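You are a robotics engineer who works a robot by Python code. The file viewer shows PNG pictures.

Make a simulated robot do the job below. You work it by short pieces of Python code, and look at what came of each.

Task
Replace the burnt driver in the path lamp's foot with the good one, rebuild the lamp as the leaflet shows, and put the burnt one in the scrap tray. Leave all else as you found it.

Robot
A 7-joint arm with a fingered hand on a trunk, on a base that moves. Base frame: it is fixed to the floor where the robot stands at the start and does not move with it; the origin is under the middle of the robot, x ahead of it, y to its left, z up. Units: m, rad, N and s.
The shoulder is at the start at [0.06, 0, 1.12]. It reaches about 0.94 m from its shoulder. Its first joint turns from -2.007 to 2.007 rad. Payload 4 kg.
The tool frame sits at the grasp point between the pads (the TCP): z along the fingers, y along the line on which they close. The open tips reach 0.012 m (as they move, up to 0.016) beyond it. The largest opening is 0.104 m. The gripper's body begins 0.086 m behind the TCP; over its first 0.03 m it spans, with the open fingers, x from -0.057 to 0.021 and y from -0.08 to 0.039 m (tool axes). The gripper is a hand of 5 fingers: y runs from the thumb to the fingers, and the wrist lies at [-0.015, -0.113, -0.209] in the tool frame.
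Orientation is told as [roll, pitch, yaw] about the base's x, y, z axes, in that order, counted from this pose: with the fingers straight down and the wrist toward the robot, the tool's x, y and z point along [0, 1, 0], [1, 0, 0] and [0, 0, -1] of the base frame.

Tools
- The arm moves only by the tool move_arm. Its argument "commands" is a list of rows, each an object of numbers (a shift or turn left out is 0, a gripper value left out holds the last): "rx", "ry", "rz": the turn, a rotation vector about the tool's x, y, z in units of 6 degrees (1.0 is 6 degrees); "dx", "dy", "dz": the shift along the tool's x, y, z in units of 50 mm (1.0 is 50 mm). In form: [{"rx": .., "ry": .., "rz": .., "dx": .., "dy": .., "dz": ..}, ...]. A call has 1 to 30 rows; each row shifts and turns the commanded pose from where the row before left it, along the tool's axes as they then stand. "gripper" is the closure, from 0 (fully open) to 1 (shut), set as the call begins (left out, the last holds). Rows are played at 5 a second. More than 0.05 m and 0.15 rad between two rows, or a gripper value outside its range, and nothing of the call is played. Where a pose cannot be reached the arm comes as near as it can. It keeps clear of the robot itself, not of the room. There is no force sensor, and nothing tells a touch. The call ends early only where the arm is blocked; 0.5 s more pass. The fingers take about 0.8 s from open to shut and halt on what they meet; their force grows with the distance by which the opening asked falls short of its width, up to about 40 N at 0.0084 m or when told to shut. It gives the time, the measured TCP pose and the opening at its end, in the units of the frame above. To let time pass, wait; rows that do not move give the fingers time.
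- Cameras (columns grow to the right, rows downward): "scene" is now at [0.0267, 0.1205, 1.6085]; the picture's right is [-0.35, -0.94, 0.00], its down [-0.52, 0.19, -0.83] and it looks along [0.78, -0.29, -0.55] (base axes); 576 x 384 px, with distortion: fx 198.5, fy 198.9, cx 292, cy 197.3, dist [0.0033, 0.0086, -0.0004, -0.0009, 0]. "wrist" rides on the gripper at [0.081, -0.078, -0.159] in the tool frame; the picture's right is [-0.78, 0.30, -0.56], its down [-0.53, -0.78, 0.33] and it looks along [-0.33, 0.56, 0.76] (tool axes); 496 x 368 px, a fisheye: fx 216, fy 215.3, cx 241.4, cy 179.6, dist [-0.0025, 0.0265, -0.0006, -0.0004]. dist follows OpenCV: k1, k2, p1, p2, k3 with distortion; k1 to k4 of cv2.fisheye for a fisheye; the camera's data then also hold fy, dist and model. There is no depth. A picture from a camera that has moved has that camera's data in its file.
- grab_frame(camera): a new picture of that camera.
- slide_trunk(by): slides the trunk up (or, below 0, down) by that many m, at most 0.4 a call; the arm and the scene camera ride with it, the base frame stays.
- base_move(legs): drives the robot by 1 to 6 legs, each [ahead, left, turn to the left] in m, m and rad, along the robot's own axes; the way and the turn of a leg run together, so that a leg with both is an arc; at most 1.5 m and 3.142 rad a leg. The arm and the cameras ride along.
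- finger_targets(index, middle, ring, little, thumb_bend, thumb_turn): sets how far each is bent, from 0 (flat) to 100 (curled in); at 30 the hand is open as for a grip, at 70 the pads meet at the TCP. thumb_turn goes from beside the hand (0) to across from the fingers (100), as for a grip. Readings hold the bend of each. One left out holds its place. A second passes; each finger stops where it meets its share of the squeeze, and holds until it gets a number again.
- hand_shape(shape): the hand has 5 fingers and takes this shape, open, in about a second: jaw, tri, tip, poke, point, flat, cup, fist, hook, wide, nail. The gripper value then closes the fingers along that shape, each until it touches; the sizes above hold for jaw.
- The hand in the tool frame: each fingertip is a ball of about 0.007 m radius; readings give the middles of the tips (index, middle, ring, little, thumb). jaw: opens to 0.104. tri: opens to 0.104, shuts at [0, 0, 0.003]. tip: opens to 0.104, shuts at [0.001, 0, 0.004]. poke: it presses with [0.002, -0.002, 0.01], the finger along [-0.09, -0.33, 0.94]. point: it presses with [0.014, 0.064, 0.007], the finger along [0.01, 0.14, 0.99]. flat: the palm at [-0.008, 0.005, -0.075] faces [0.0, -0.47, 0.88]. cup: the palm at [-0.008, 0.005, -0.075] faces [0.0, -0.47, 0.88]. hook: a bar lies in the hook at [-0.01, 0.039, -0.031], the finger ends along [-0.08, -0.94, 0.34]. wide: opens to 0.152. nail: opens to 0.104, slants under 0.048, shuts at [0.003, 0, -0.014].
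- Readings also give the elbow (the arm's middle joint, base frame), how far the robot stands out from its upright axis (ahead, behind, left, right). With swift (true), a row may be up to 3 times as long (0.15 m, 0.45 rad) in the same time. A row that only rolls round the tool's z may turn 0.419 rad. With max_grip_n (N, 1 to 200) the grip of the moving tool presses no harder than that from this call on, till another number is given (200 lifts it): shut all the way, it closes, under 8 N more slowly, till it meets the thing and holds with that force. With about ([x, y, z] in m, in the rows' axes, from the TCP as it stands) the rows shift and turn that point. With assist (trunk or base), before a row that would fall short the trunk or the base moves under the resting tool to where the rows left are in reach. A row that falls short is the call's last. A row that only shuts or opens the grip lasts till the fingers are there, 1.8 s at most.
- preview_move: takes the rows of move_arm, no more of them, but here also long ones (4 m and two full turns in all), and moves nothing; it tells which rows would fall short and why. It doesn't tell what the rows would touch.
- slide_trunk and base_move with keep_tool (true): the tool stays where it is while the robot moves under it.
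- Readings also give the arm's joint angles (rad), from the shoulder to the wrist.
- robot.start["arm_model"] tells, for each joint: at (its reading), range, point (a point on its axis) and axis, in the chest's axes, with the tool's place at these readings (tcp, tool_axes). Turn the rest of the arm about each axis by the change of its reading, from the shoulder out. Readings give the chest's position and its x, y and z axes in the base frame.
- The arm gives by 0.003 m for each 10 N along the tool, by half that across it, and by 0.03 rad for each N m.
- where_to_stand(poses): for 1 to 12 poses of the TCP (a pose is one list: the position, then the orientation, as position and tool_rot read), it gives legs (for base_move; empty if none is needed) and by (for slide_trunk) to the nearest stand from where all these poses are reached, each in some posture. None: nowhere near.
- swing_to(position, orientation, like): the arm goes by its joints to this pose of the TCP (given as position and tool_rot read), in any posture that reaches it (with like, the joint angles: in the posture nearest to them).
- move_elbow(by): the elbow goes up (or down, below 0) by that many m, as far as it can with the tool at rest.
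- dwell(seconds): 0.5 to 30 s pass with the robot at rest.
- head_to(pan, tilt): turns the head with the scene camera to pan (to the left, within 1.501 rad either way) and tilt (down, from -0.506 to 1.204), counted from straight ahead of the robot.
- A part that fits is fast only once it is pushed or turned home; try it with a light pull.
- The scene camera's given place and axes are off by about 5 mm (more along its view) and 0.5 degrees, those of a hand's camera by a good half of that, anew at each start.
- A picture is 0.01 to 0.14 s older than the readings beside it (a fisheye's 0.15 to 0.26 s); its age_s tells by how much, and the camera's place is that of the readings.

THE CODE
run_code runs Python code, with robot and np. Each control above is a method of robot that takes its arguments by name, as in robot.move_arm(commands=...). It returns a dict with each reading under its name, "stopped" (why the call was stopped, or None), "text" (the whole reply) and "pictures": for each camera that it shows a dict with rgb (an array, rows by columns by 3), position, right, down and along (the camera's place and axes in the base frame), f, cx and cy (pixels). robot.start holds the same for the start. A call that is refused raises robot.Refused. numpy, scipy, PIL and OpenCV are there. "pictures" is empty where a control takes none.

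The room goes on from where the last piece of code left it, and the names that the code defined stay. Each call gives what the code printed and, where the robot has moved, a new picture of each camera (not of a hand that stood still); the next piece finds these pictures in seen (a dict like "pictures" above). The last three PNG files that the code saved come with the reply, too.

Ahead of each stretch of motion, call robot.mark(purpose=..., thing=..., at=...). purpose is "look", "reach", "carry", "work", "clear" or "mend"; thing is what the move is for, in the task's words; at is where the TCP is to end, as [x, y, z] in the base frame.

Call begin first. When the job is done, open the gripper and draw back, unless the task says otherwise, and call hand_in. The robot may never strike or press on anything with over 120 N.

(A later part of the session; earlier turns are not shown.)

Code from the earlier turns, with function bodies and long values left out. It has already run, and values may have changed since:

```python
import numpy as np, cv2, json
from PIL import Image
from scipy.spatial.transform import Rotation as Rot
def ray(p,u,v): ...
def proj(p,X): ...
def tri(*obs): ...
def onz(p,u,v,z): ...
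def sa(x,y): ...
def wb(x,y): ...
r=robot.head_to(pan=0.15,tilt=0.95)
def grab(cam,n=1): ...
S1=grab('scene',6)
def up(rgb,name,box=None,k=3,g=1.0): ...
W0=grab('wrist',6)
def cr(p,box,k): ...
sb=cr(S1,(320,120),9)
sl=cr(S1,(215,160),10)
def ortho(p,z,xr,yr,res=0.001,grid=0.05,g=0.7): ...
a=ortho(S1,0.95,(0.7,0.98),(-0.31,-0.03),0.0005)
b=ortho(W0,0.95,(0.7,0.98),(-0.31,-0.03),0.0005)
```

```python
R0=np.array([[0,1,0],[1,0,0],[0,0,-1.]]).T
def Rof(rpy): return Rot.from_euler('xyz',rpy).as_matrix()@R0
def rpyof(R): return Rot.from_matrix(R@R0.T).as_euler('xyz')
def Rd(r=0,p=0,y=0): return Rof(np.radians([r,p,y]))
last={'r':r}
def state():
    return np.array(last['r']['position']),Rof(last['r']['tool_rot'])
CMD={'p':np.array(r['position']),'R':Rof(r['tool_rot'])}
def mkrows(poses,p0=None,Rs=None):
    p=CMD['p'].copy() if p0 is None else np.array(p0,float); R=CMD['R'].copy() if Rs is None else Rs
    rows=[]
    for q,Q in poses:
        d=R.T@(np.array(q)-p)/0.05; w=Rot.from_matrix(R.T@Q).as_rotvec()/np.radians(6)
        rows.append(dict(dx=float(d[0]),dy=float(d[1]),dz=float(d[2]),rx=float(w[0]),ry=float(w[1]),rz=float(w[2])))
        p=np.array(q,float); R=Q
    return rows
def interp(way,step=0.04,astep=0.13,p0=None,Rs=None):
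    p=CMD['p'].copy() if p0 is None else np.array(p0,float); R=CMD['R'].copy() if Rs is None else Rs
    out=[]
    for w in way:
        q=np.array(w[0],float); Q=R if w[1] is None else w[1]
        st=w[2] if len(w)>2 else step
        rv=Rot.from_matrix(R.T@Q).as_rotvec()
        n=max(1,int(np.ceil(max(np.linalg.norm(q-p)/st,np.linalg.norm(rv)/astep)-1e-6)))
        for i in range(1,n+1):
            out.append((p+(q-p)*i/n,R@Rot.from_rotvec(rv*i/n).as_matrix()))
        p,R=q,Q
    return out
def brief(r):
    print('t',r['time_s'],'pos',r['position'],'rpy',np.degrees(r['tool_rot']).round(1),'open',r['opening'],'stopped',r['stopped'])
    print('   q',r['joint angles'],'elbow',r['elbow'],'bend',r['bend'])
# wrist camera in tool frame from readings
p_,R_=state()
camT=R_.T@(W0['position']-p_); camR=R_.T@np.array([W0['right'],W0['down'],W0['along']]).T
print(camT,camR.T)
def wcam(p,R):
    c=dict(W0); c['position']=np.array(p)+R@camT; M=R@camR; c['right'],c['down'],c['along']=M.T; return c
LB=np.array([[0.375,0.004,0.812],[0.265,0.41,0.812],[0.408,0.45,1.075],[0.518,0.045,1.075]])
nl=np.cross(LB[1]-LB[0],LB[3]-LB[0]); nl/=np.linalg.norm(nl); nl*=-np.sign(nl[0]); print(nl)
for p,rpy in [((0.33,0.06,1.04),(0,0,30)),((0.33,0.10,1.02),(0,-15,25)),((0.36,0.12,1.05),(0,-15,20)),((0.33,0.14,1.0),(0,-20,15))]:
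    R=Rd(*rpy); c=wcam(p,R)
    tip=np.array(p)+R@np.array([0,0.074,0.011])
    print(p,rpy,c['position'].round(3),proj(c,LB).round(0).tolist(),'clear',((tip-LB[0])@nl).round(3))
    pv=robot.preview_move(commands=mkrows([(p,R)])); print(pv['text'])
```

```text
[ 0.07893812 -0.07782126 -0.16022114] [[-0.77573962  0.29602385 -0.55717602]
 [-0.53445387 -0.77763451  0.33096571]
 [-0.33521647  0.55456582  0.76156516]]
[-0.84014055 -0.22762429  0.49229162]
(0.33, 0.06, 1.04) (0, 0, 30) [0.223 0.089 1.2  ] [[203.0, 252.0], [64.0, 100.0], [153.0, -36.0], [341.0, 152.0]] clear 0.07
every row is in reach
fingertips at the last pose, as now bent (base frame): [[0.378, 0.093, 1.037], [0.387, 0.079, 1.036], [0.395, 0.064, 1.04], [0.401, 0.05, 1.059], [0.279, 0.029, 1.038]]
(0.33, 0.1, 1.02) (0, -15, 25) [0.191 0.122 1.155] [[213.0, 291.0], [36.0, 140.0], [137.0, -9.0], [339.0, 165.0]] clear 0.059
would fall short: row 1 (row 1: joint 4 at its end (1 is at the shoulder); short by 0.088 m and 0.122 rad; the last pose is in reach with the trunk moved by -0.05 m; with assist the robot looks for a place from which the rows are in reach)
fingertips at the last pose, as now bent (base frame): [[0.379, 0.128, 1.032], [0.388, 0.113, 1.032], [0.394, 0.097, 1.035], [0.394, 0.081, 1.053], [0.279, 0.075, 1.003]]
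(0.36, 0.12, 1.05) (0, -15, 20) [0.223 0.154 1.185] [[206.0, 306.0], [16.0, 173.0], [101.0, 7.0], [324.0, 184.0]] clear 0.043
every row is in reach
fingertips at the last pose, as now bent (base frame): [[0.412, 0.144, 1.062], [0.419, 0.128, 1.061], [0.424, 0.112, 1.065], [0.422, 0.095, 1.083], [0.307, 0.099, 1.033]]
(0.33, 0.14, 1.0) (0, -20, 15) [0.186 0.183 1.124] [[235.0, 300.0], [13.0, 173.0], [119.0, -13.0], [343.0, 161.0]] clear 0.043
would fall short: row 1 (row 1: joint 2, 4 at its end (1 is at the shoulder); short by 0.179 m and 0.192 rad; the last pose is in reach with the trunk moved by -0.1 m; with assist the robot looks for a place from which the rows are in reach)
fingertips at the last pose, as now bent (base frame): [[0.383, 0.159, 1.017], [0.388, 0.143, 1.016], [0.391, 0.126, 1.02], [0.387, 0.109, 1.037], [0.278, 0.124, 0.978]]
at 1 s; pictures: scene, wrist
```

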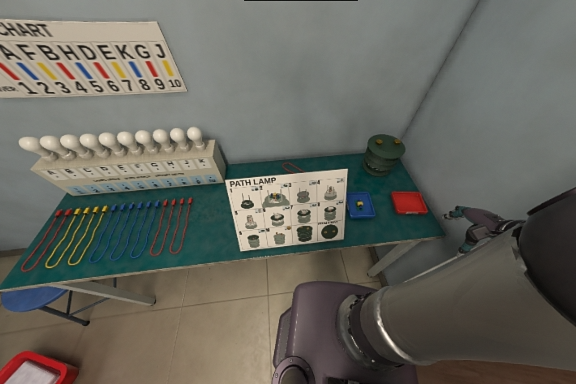

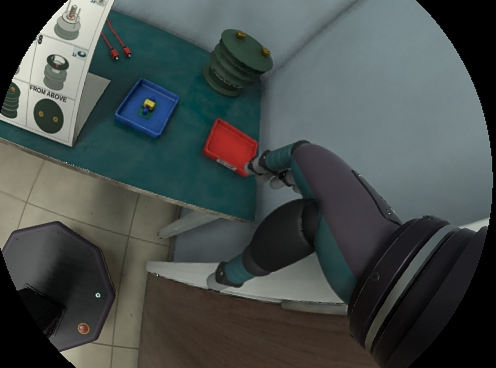

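```python
def play(poses,**kw):
    res=None
    for i in range(0,len(poses),30):
        ch=poses[i:i+30]
        res=robot.move_arm(commands=mkrows(ch),**kw)
        last['r']=res
        CMD['p']=np.array(ch[-1][0],float); CMD['R']=ch[-1][1]
        if res['stopped']:
            print('STOPPED',res['stopped']); print(res['text'])
            CMD['p'],CMD['R']=state(); break
    p,R=state()
    brief(res); print('   err mm',((p-CMD['p'])*1000).round(1),'deg',np.degrees(Rot.from_matrix(R@CMD['R'].T).as_rotvec()).round(2))
    return res
def go(way,step=0.04,astep=0.13,**kw):
    return play(interp(way,step,astep),**kw)
def prev(way,step=0.04,astep=0.13):
    ps=interp(way,step,astep)
    if len(ps)>30: ps=[(w[0],w[1]) for w in way]
    t=robot.preview_move(commands=mkrows(ps))['text']; print(t.split('\n')[0]); return t.startswith('every')
P=(0.335,0.075,1.05); R=Rd(0,-6,36)
print(proj(wcam(P,R),LB).round())
if prev([(P,R)]):
    robot.mark(purpose="look",thing="leaflet",at=list(P))
    r=go([(P,R)])
    WL=grab('wrist',8)
    up(WL['rgb'],'a.png',None,3)
```

```text
[[198. 275.]
 [ 71. 113.]
 [167.  -8.]
 [337. 179.]]
every row is in reach
t 6.6 pos [0.3341, 0.0757, 1.047] rpy [ 0.1 -5.9 36. ] open 0.1033 stopped None
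   q [-1.578, 0.874, -2.124, 2.519, 1.508, 1.41, -1.824] elbow [0.0575, 0.2671, 1.3439] bend [30.0, 30.0, 30.0, 30.0, 30.0, 97.0]
   err mm [-0.9  0.7 -3. ] deg [-0.01  0.11  0.04]
at 7 s; pictures: scene, wrist, a.png
```

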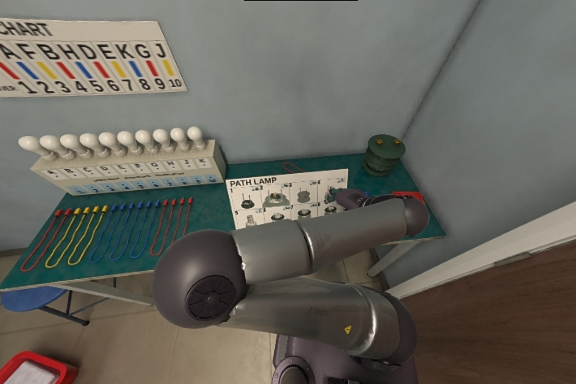

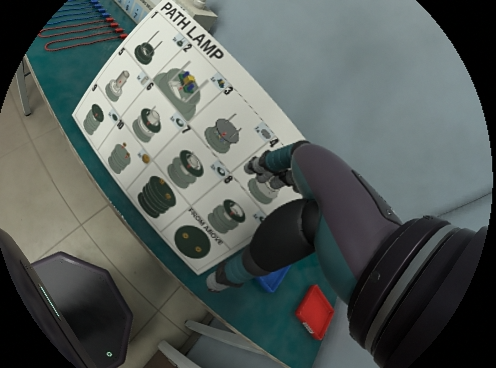

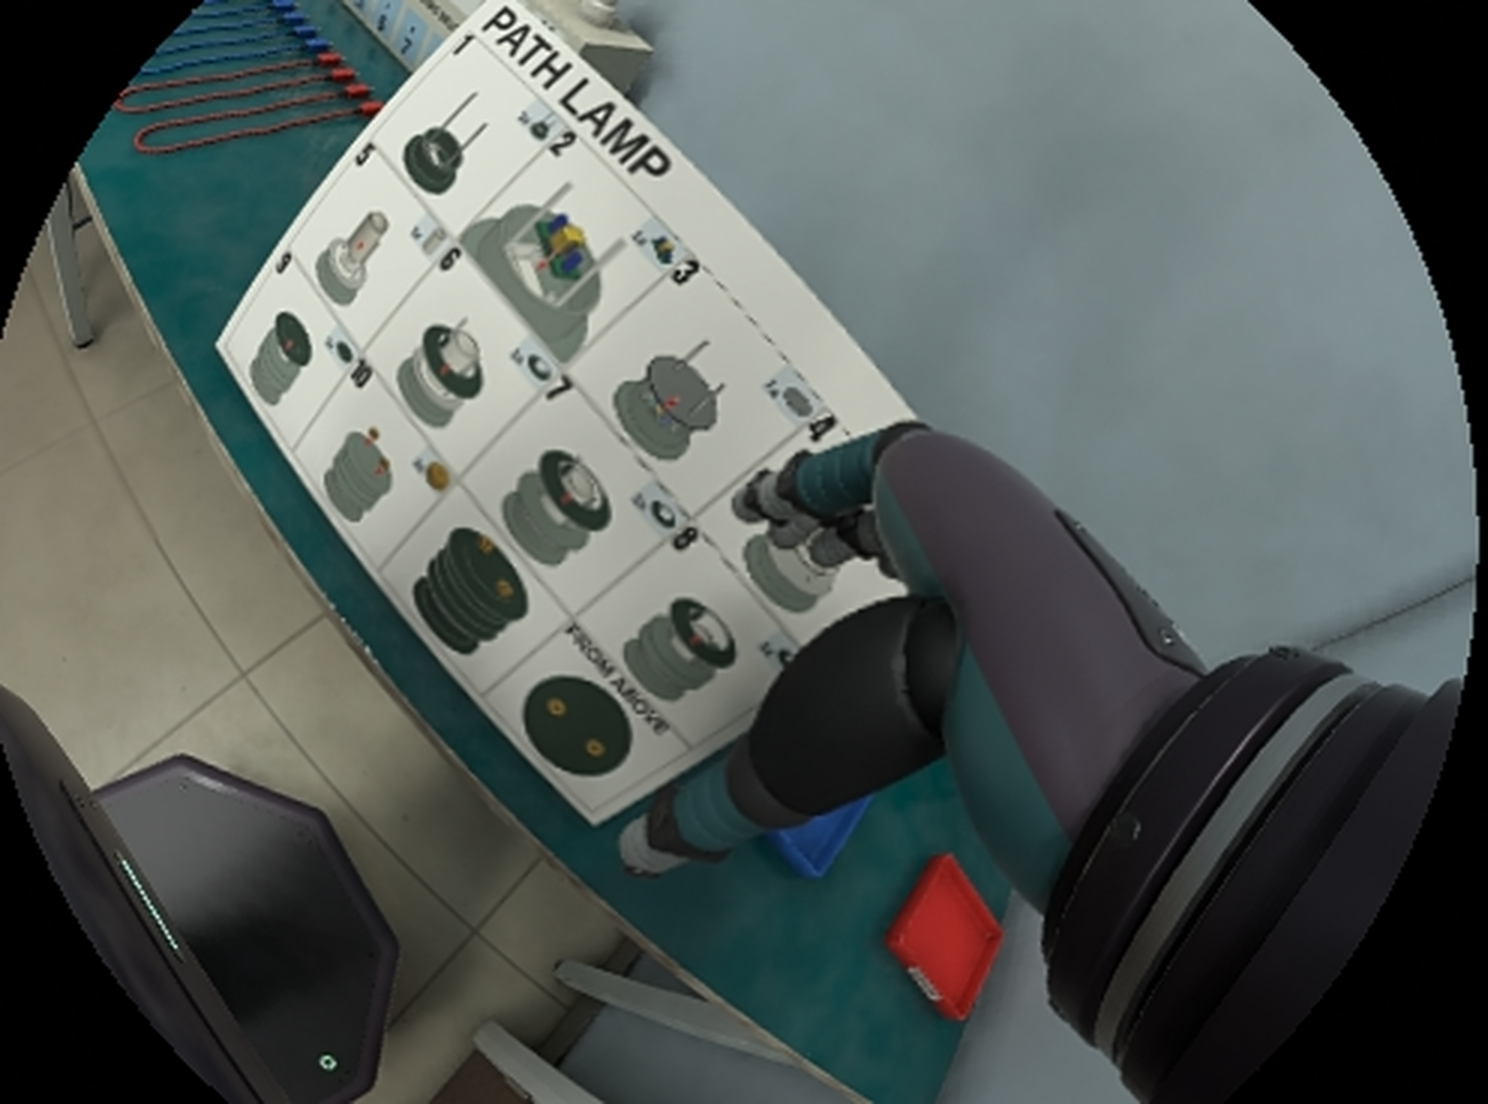

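```python
def plane_view(p,O,U,V,ur,vr,res):
    us=np.arange(ur[0],ur[1],res); vs=np.arange(vr[1],vr[0],-res)
    Vv,Uu=np.meshgrid(vs,us,indexing='ij')
    X=O+Uu.ravel()[:,None]*U+Vv.ravel()[:,None]*V
    uv=proj(p,X).astype(np.float32)
    return cv2.remap(p['rgb'],uv[:,0].reshape(Uu.shape),uv[:,1].reshape(Uu.shape),cv2.INTER_LANCZOS4)
U=LB[0]-LB[1]; U/=np.linalg.norm(U); V=np.cross(nl,U); V*=np.sign(V[2])
WL=grab('wrist',12)
Image.fromarray(plane_view(WL,LB[1],U,V,(-0.02,0.44),(-0.01,0.32),0.0003)).save('a.png')
Image.fromarray(plane_view(WL,LB[1],U,V,(0.0,0.32),(0.16,0.28),0.0002)).save('b.png')
Image.fromarray(plane_view(WL,LB[1],U,V,(0.1,0.42),(0.0,0.19),0.0002)).save('c.png')
```

```text
at 7 s; pictures: a.png, b.png, c.png
```

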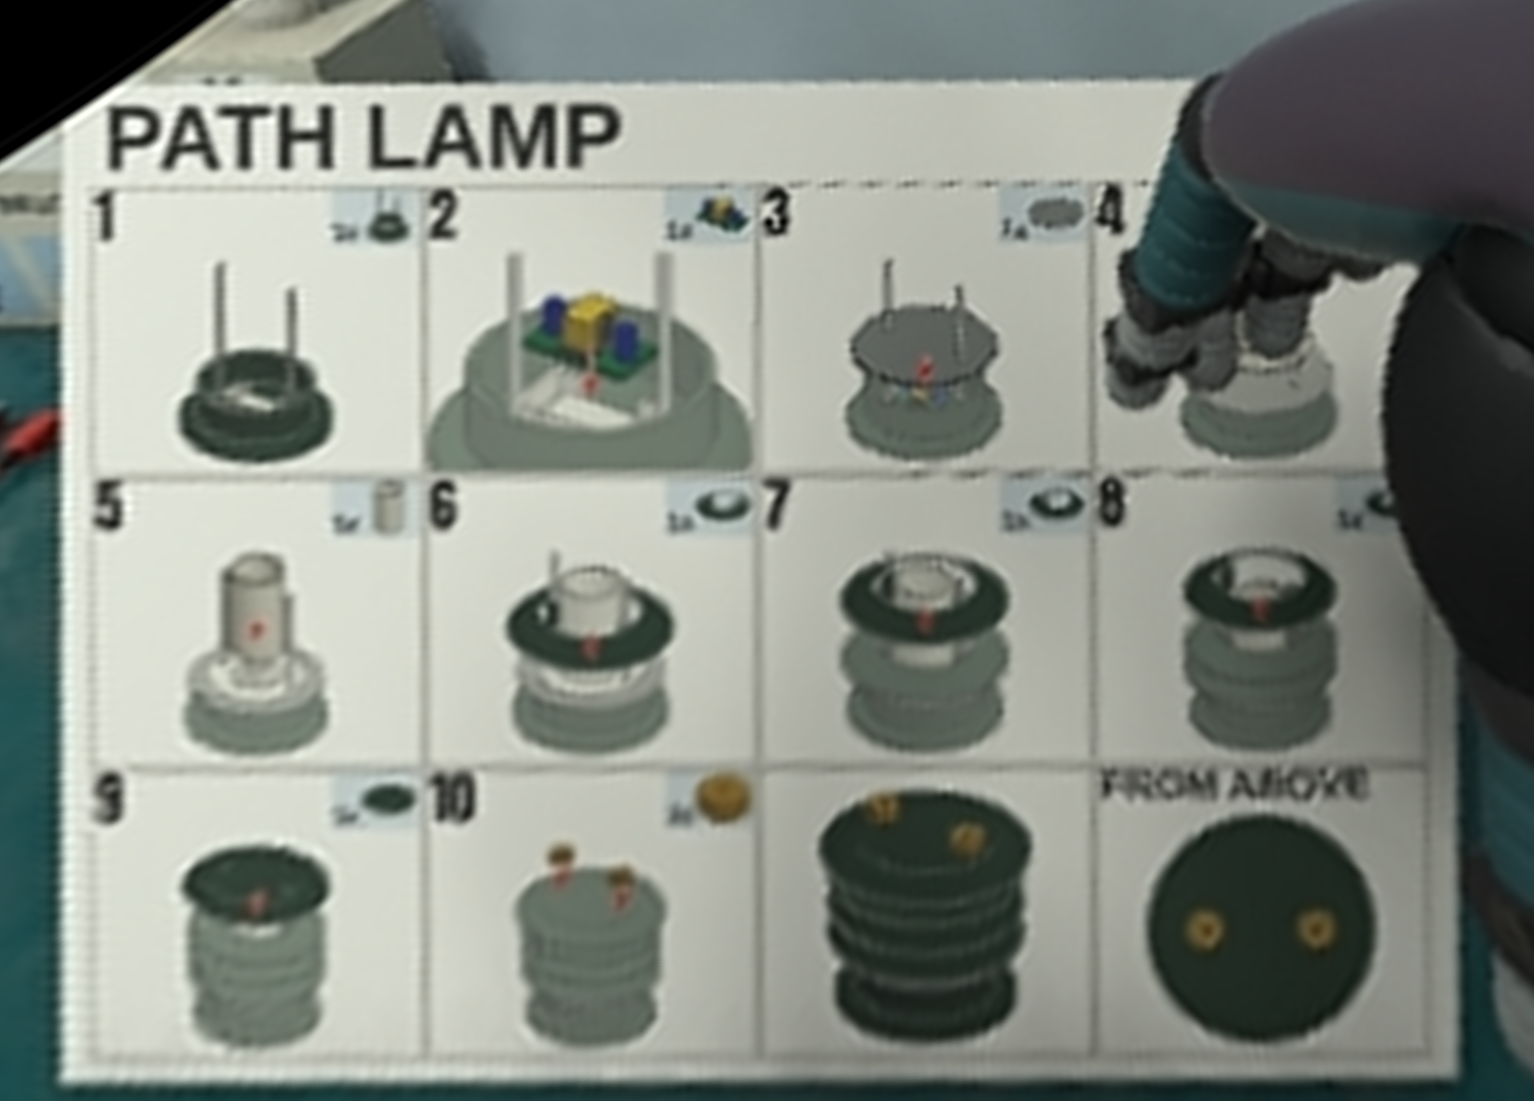

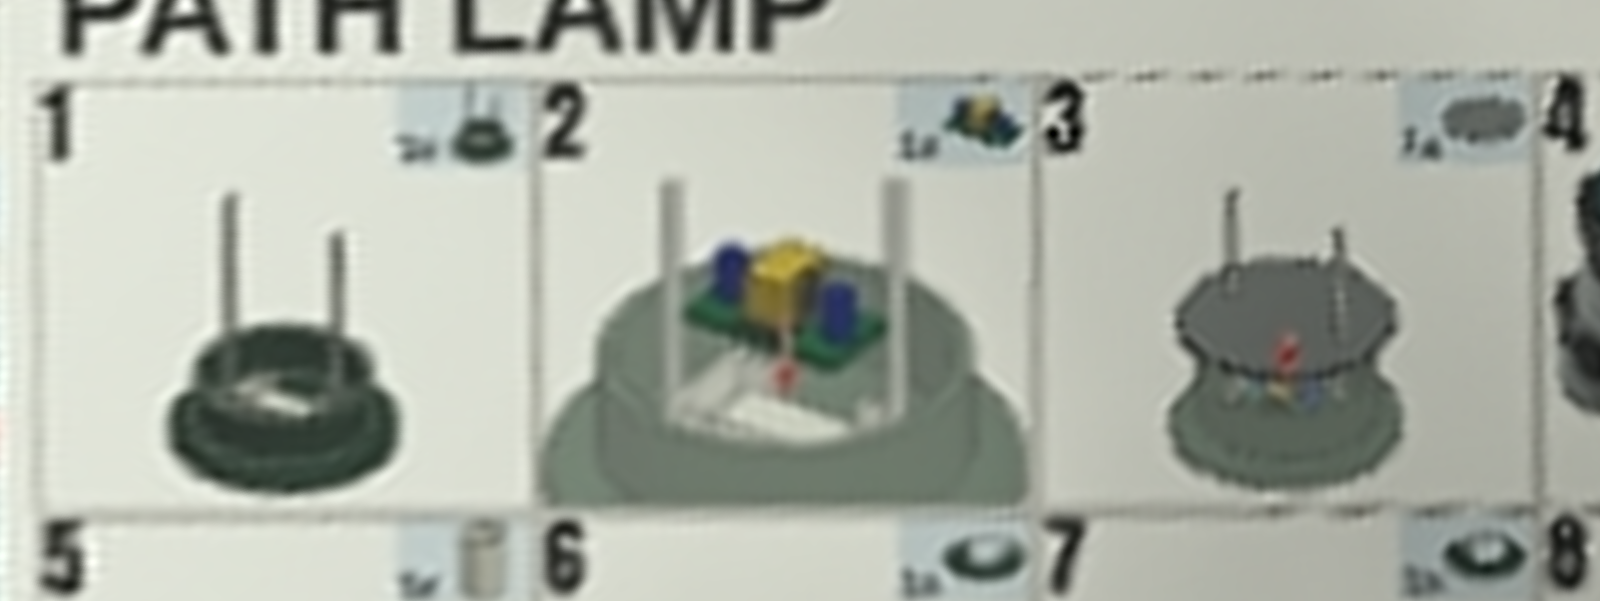

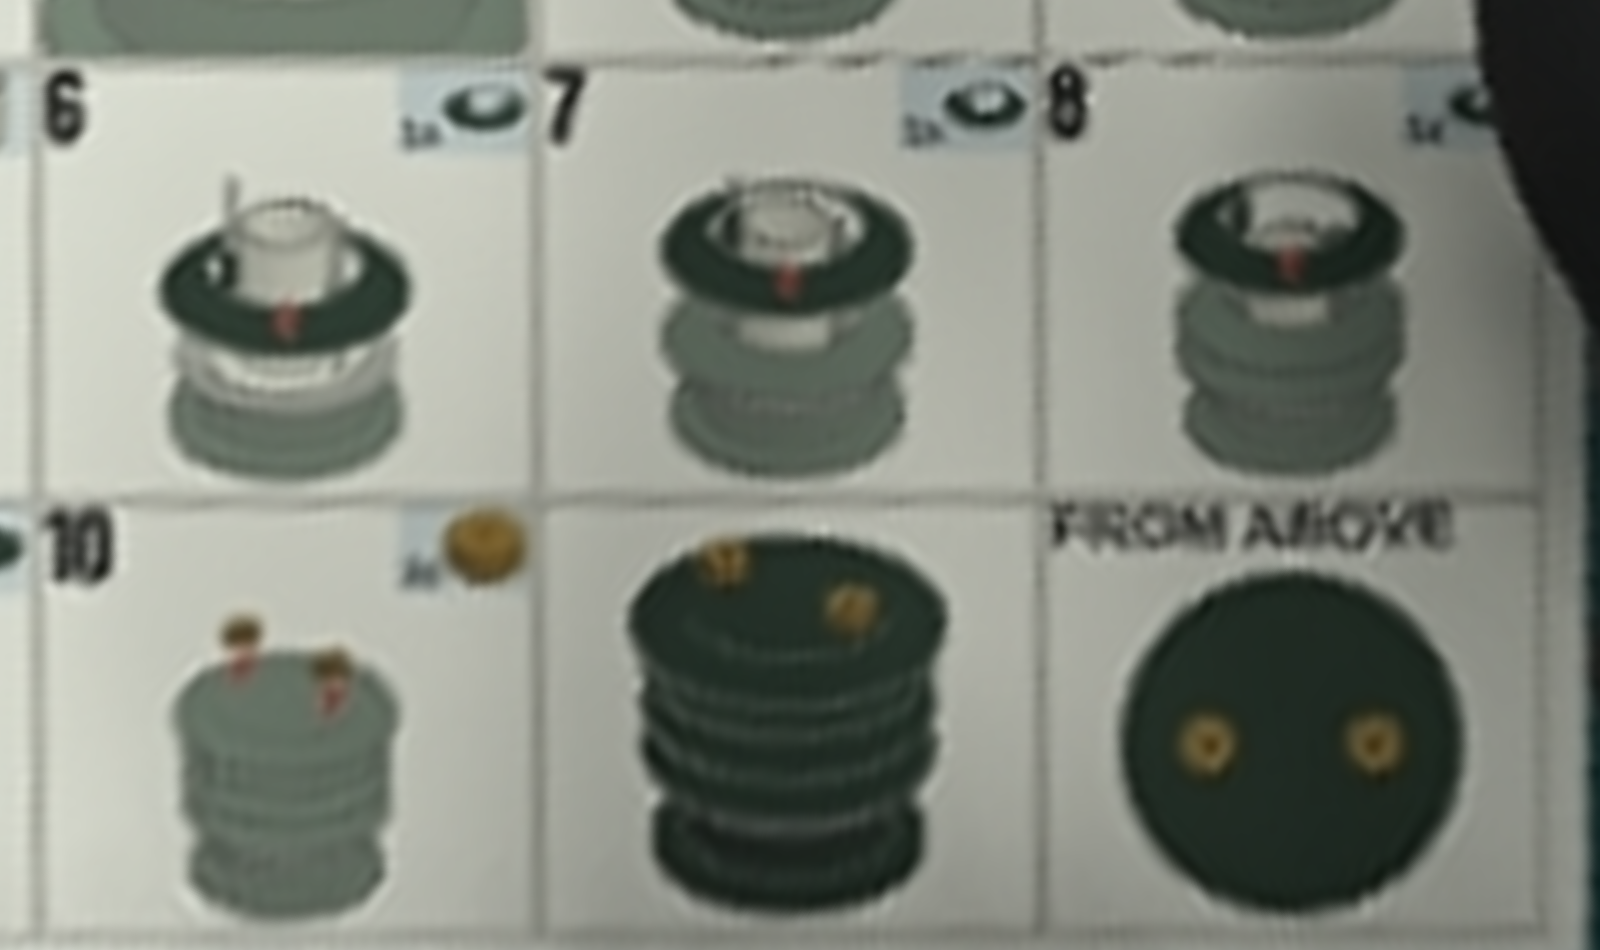

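```python
way=[((0.39,-0.05,1.06),Rd(0,0,20)),((0.47,-0.10,1.06),Rd(0,0,10)),((0.58,-0.13,1.06),Rd(0,0,2))]
if prev(way):
    robot.mark(purpose="reach",thing="path lamp's nuts",at=[0.70,-0.19,1.06])
    r=go(way)
    if not r['stopped']:
        WA=grab('wrist',6); SA=grab('scene',4)
        r=robot.base_move(legs=[[0.12,-0.06,0.0]]); last['r']=r; print(r['text'])
        CMD['p'],CMD['R']=state()
        WB=grab('wrist',6)
        up(WA['rgb'],'a.png',None,3,0.8); up(WB['rgb'],'b.png',None,3,0.8)
```

```text
every row is in reach
t 9.2 pos [0.5821, -0.1327, 1.0599] rpy [0.  0.5 2.1] open 0.1033 stopped None
   q [-0.552, 0.923, -1.454, 1.698, 1.553, 1.15, -1.276] elbow [0.2995, 0.1468, 1.3293] bend [30.0, 30.0, 30.0, 30.0, 30.0, 97.0]
   err mm [ 2.1 -2.7 -0.1] deg [-0.02  0.52  0.12]
time_s: 10.9
position: [0.703, -0.1942, 1.0588]
tool_rot: [-0.002, 0.009, 0.037]
opening: 0.1033
shape: jaw
bend: [30.0, 30.0, 30.0, 30.0, 30.0, 97.0]
fingertips: [[0.0056, 0.0574, 0.0039], [-0.0105, 0.0587, 0.0043], [-0.0282, 0.0598, -0.0012], [-0.0416, 0.0572, -0.0188], [-0.001, -0.0584, 0.002]]
joint angles: [-0.553, 0.925, -1.454, 1.7, 1.555, 1.148, -1.278]
elbow: [0.4189, 0.0855, 1.3333]
trunk travel left (down, up): [-0.7, 0.29]
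robot x, y, heading: [0.1225, -0.0605, 0.001]
stands out: [0.66, 0.276, 0.276, 0.276]
chest position: [0.1233, -0.0596, 1.1199]
chest axes: [[1.0, -0.0001, -0.0019], [0.0001, 1.0, -0.0007], [0.0019, 0.0007, 1.0]]
head pan, tilt: [0.15, 0.951]
at 11 s; pictures: scene, wrist, a.png, b.png
```

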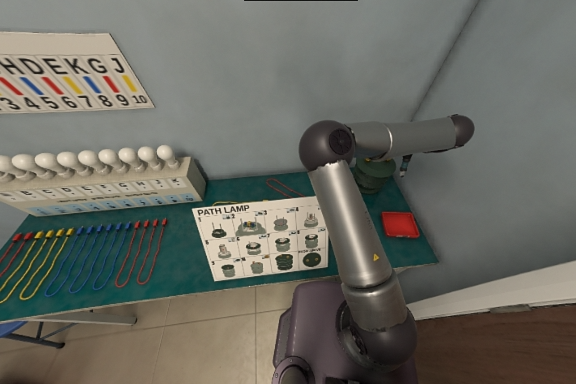

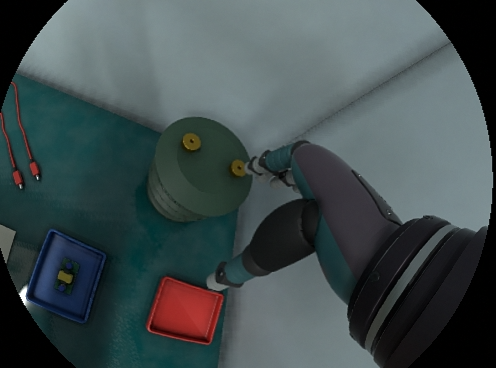

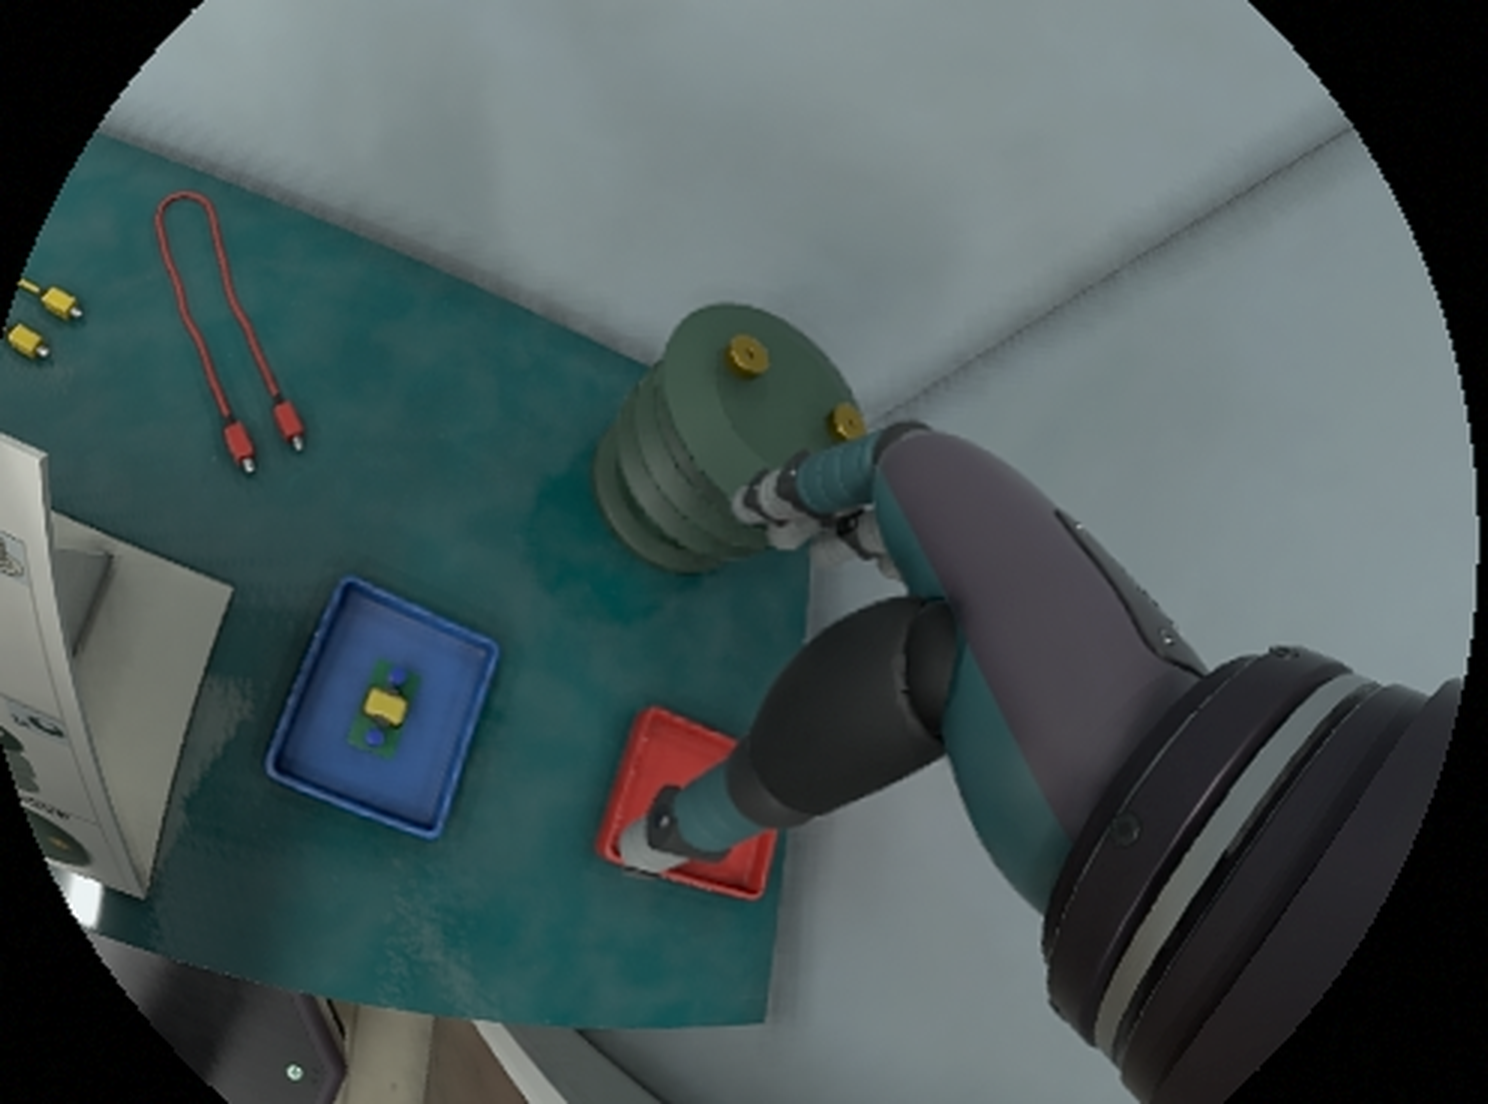

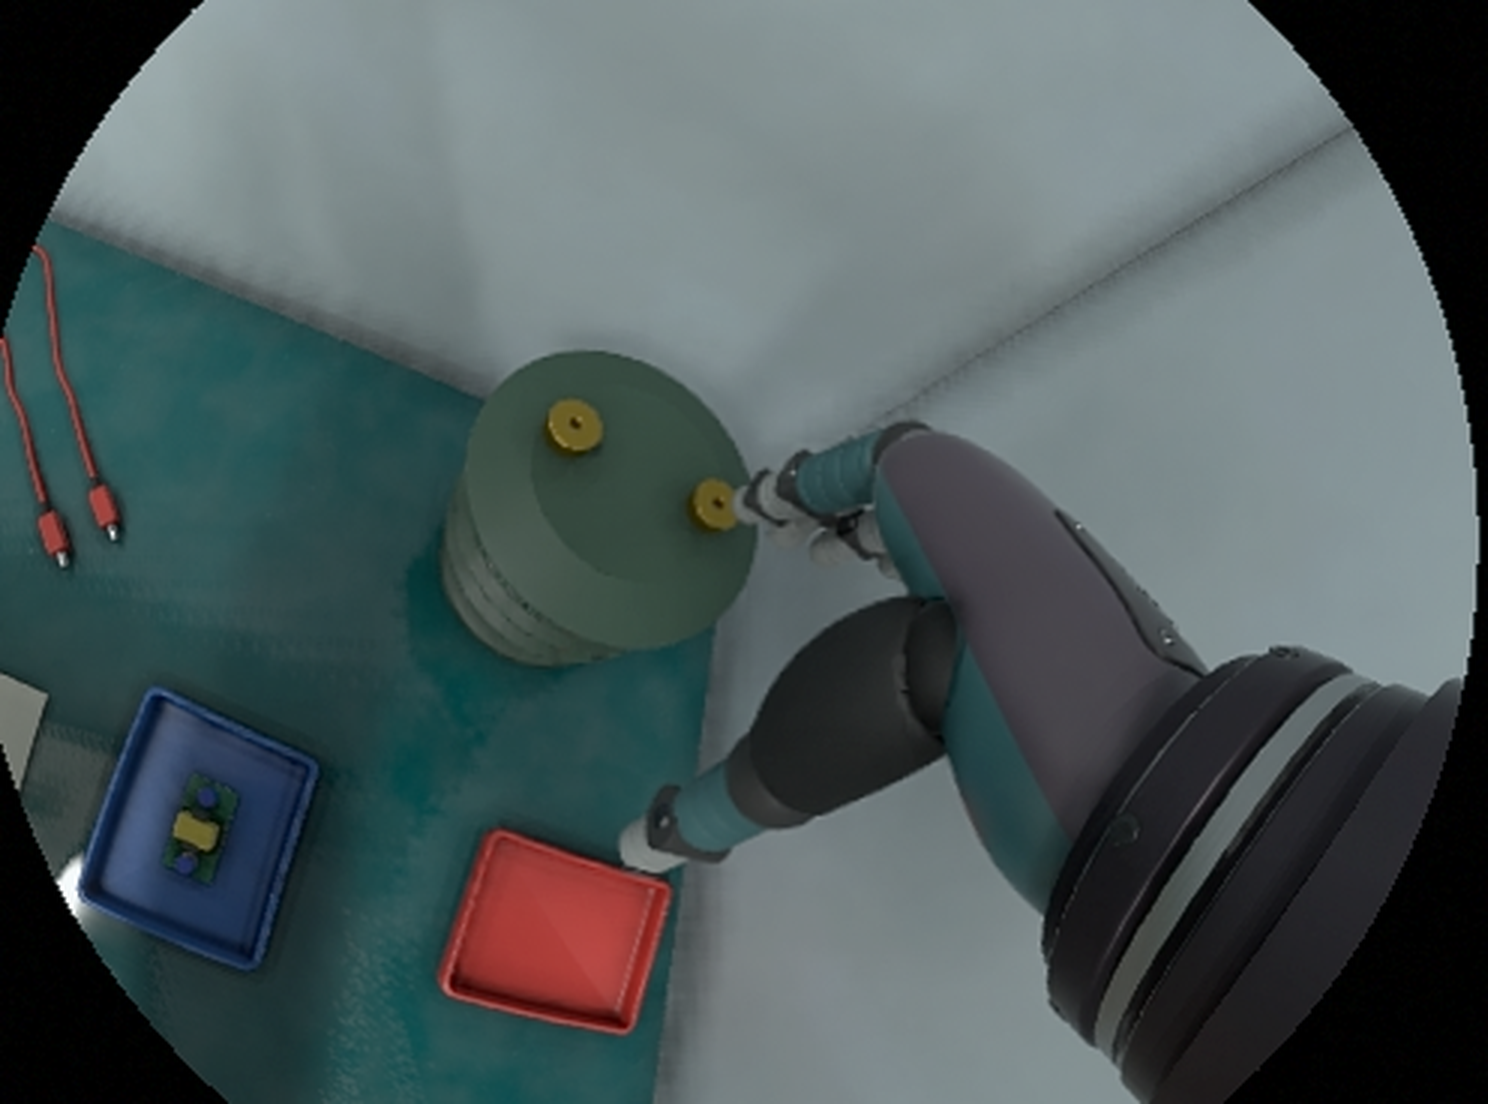

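```python
def camrel(W,r):
    p=np.array(r['position']); R=Rof(r['tool_rot'])
    return R.T@(W['position']-p), R.T@np.array([W['right'],W['down'],W['along']]).T
t,M=camrel(WB,last['r']); print(t.round(4),np.degrees(Rot.from_matrix(M@camR.T).as_rotvec()).round(2))
g=robot.grab_frame(camera='wrist'); print(g.keys()); print(g['text'])
def zoom(p,box,k,name=None,g=0.7,step=10):
    rgb=(255*(p['rgb']/255.)**g).astype(np.uint8)
    im=np.array(Image.fromarray(rgb).crop(box).resize((int((box[2]-box[0])*k),int((box[3]-box[1])*k)),Image.BICUBIC))
    if step:
        for u in range(int(np.ceil(box[0]/step)*step),box[2],step):
            x=int((u-box[0]+.5)*k); cv2.line(im,(x,0),(x,8),(255,255,0),1); cv2.putText(im,str(u),(x-12,20),0,0.4,(255,255,0),1)
        for v in range(int(np.ceil(box[1]/step)*step),box[3],step):
            y=int((v-box[1]+.5)*k); cv2.line(im,(0,y),(8,y),(255,255,0),1); cv2.putText(im,str(v),(10,y+4),0,0.4,(255,255,0),1)
    if name: Image.fromarray(im).save(name)
    return im
zoom(WB,(140,110,270,230),10,'a.png'); zoom(WA,(190,90,310,200),10,'b.png')
zoom(WA,(80,185,175,285),10,'c.png');
```

```text
[ 0.0809 -0.0772 -0.1607] [-0.23  0.15 -0.17]
dict_keys(['stopped', 'text', 'taken', 'pictures'])
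taken
at 11 s; pictures: a.png, b.png, c.png
```

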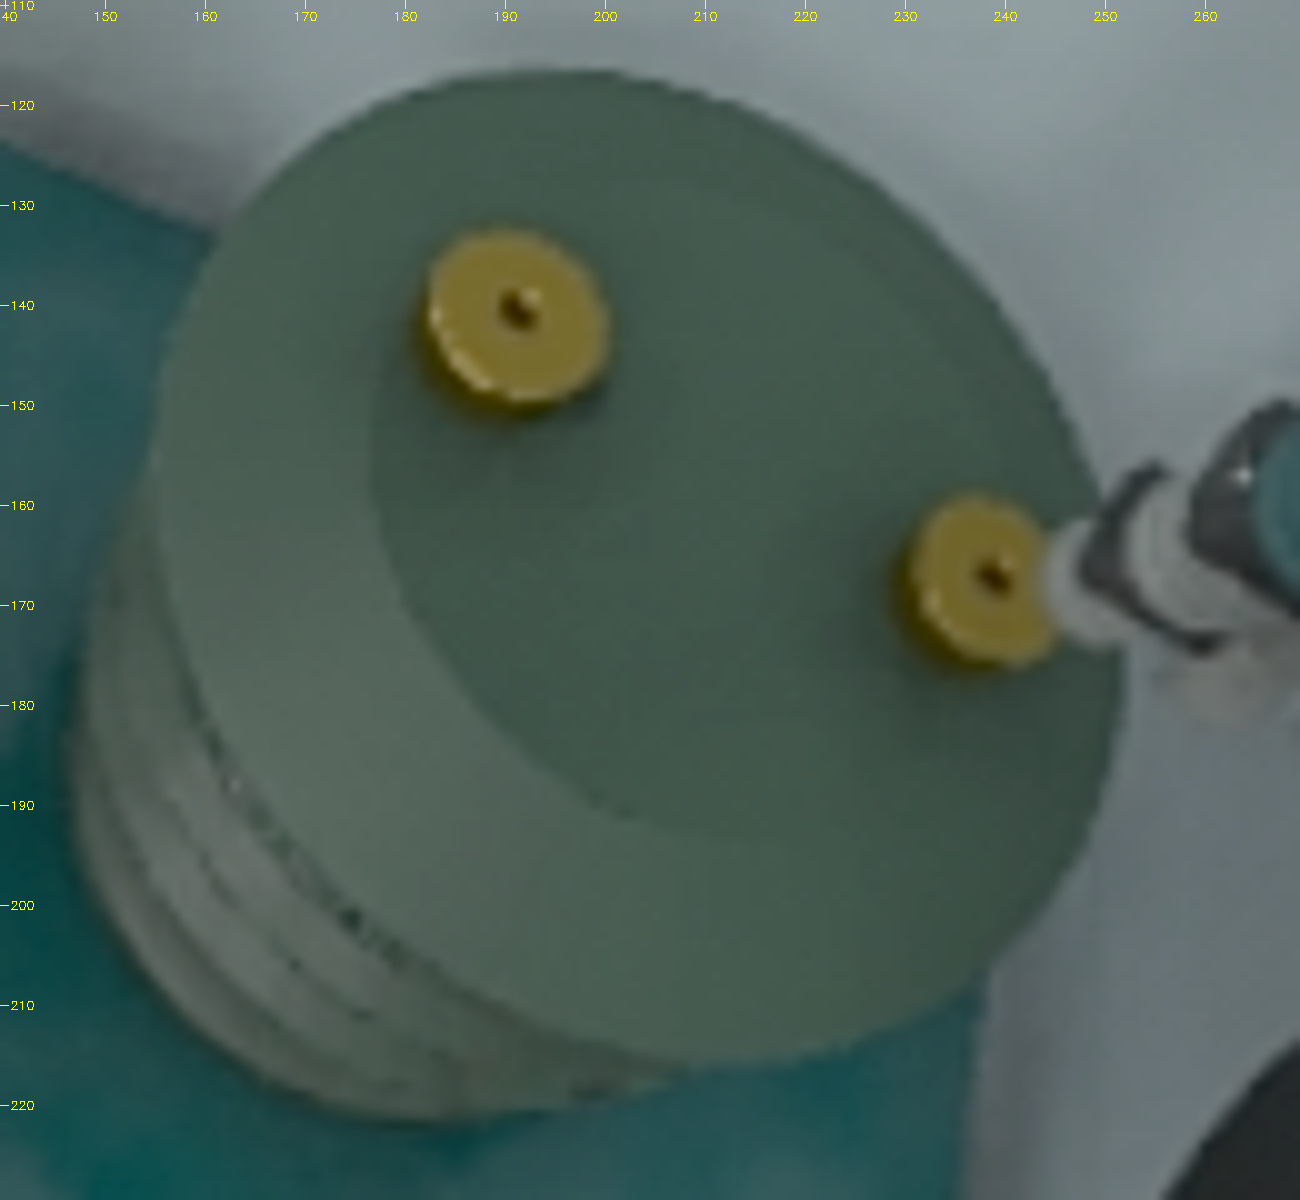

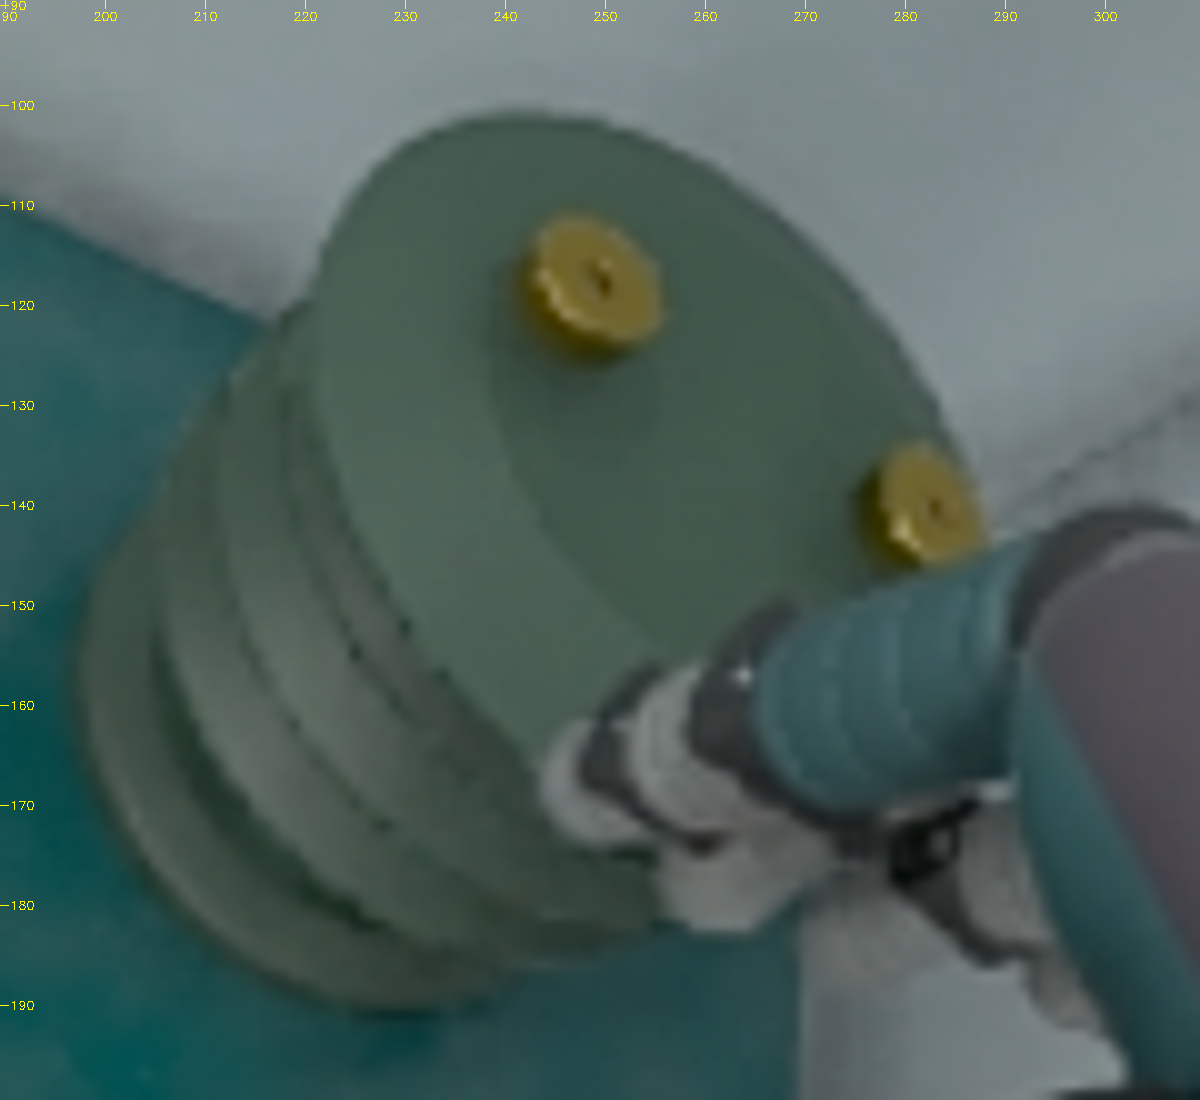

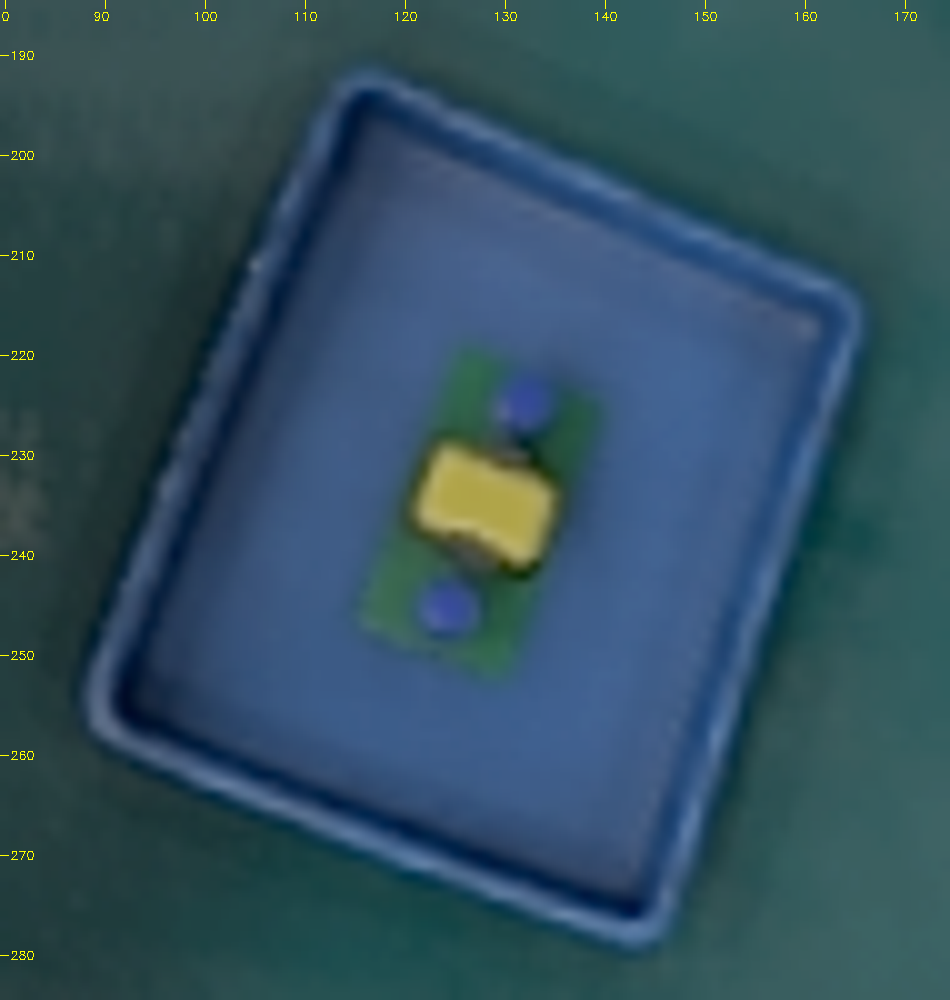

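```python
camT0=np.array([0.081,-0.078,-0.159])
c=dict(WB); c['position']=np.array([0.0805,-0.0777,-0.160]); c['right'],c['down'],c['along']=camR.T
ft=np.array(last['r']['fingertips']); print(proj(c,ft).round(1))
im=zoom(WB,(190,140,310,310),7)
for (u,v),f in zip(proj(c,ft),ft):
    rad=216*0.007/np.linalg.norm(f-c['position'])
    cv2.circle(im,(int((u-190+.5)*7),int((v-140+.5)*7)),int(rad*7),(255,0,0),1)
Image.fromarray(im).save('a.png')
zb=cr(WB,(140,110),10); za=cr(WA,(190,90),10); z0=cr(W0,(180,10),10)
print(tri(zb(518,314),za(597,279)),tri(zb(518,314),za(597,279),z0(613,240)))
print(tri(zb(992,579),za(933,508)),tri(zb(992,579),za(933,508),z0(862,412)))
w3=lambda p,x,y:(p,(x+.5)/3-.5,(y+.5)/3-.5)
print('plug1',tri(w3(W0,351,174),w3(WA,248,465),w3(WB,62,559)))
print('plug2',tri(w3(W0,389,166),w3(WA,297,443),w3(WB,112,532)))
print('stand corner',tri(w3(W0,332,243),w3(WA,234,589),w3(WB,48,694)))
print('table corner',tri(w3(W0,765,663),w3(WA,765,1022)))
print('driver',tri(w3(W0,449,309),w3(WA,385,706),w3(WB,196,831)))
print('leaflet br',tri(w3(W0,217,439),w3(WA,146,897),w3(WL,594,824)))
```

```text
[[247.9 169.3]
 [259.5 176.8]
 [274.9 183. ]
 [294.4 186.3]
 [215.1 280.6]]
(array([ 0.8109, -0.1241,  0.9697]), [0.0007, 0.0007]) (array([ 0.8129, -0.124 ,  0.967 ]), [0.0004, 0.0014, 0.0013])
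(array([ 0.8235, -0.2065,  0.9705]), [0.0009, 0.0009]) (array([ 0.825 , -0.2067,  0.9683]), [0.0006, 0.0017, 0.0016])
plug1 (array([0.6281, 0.0985, 0.8066]), [0.0006, 0.0005, 0.0001])
plug2 (array([0.6609, 0.082 , 0.8075]), [0.0005, 0.0006, 0.0002])
stand corner (array([0.5598, 0.0566, 0.8005]), [0.0009, 0.0014, 0.0007])
table corner (array([ 0.4567, -0.4168,  0.8052]), [0.0003, 0.0003])
driver (array([ 0.5514, -0.0646,  0.8244]), [0.001, 0.001, 0.0012])
leaflet br (array([0.3752, 0.0058, 0.8039]), [0.0002, 0.0009, 0.0007])
at 11 s; pictures: a.png
```

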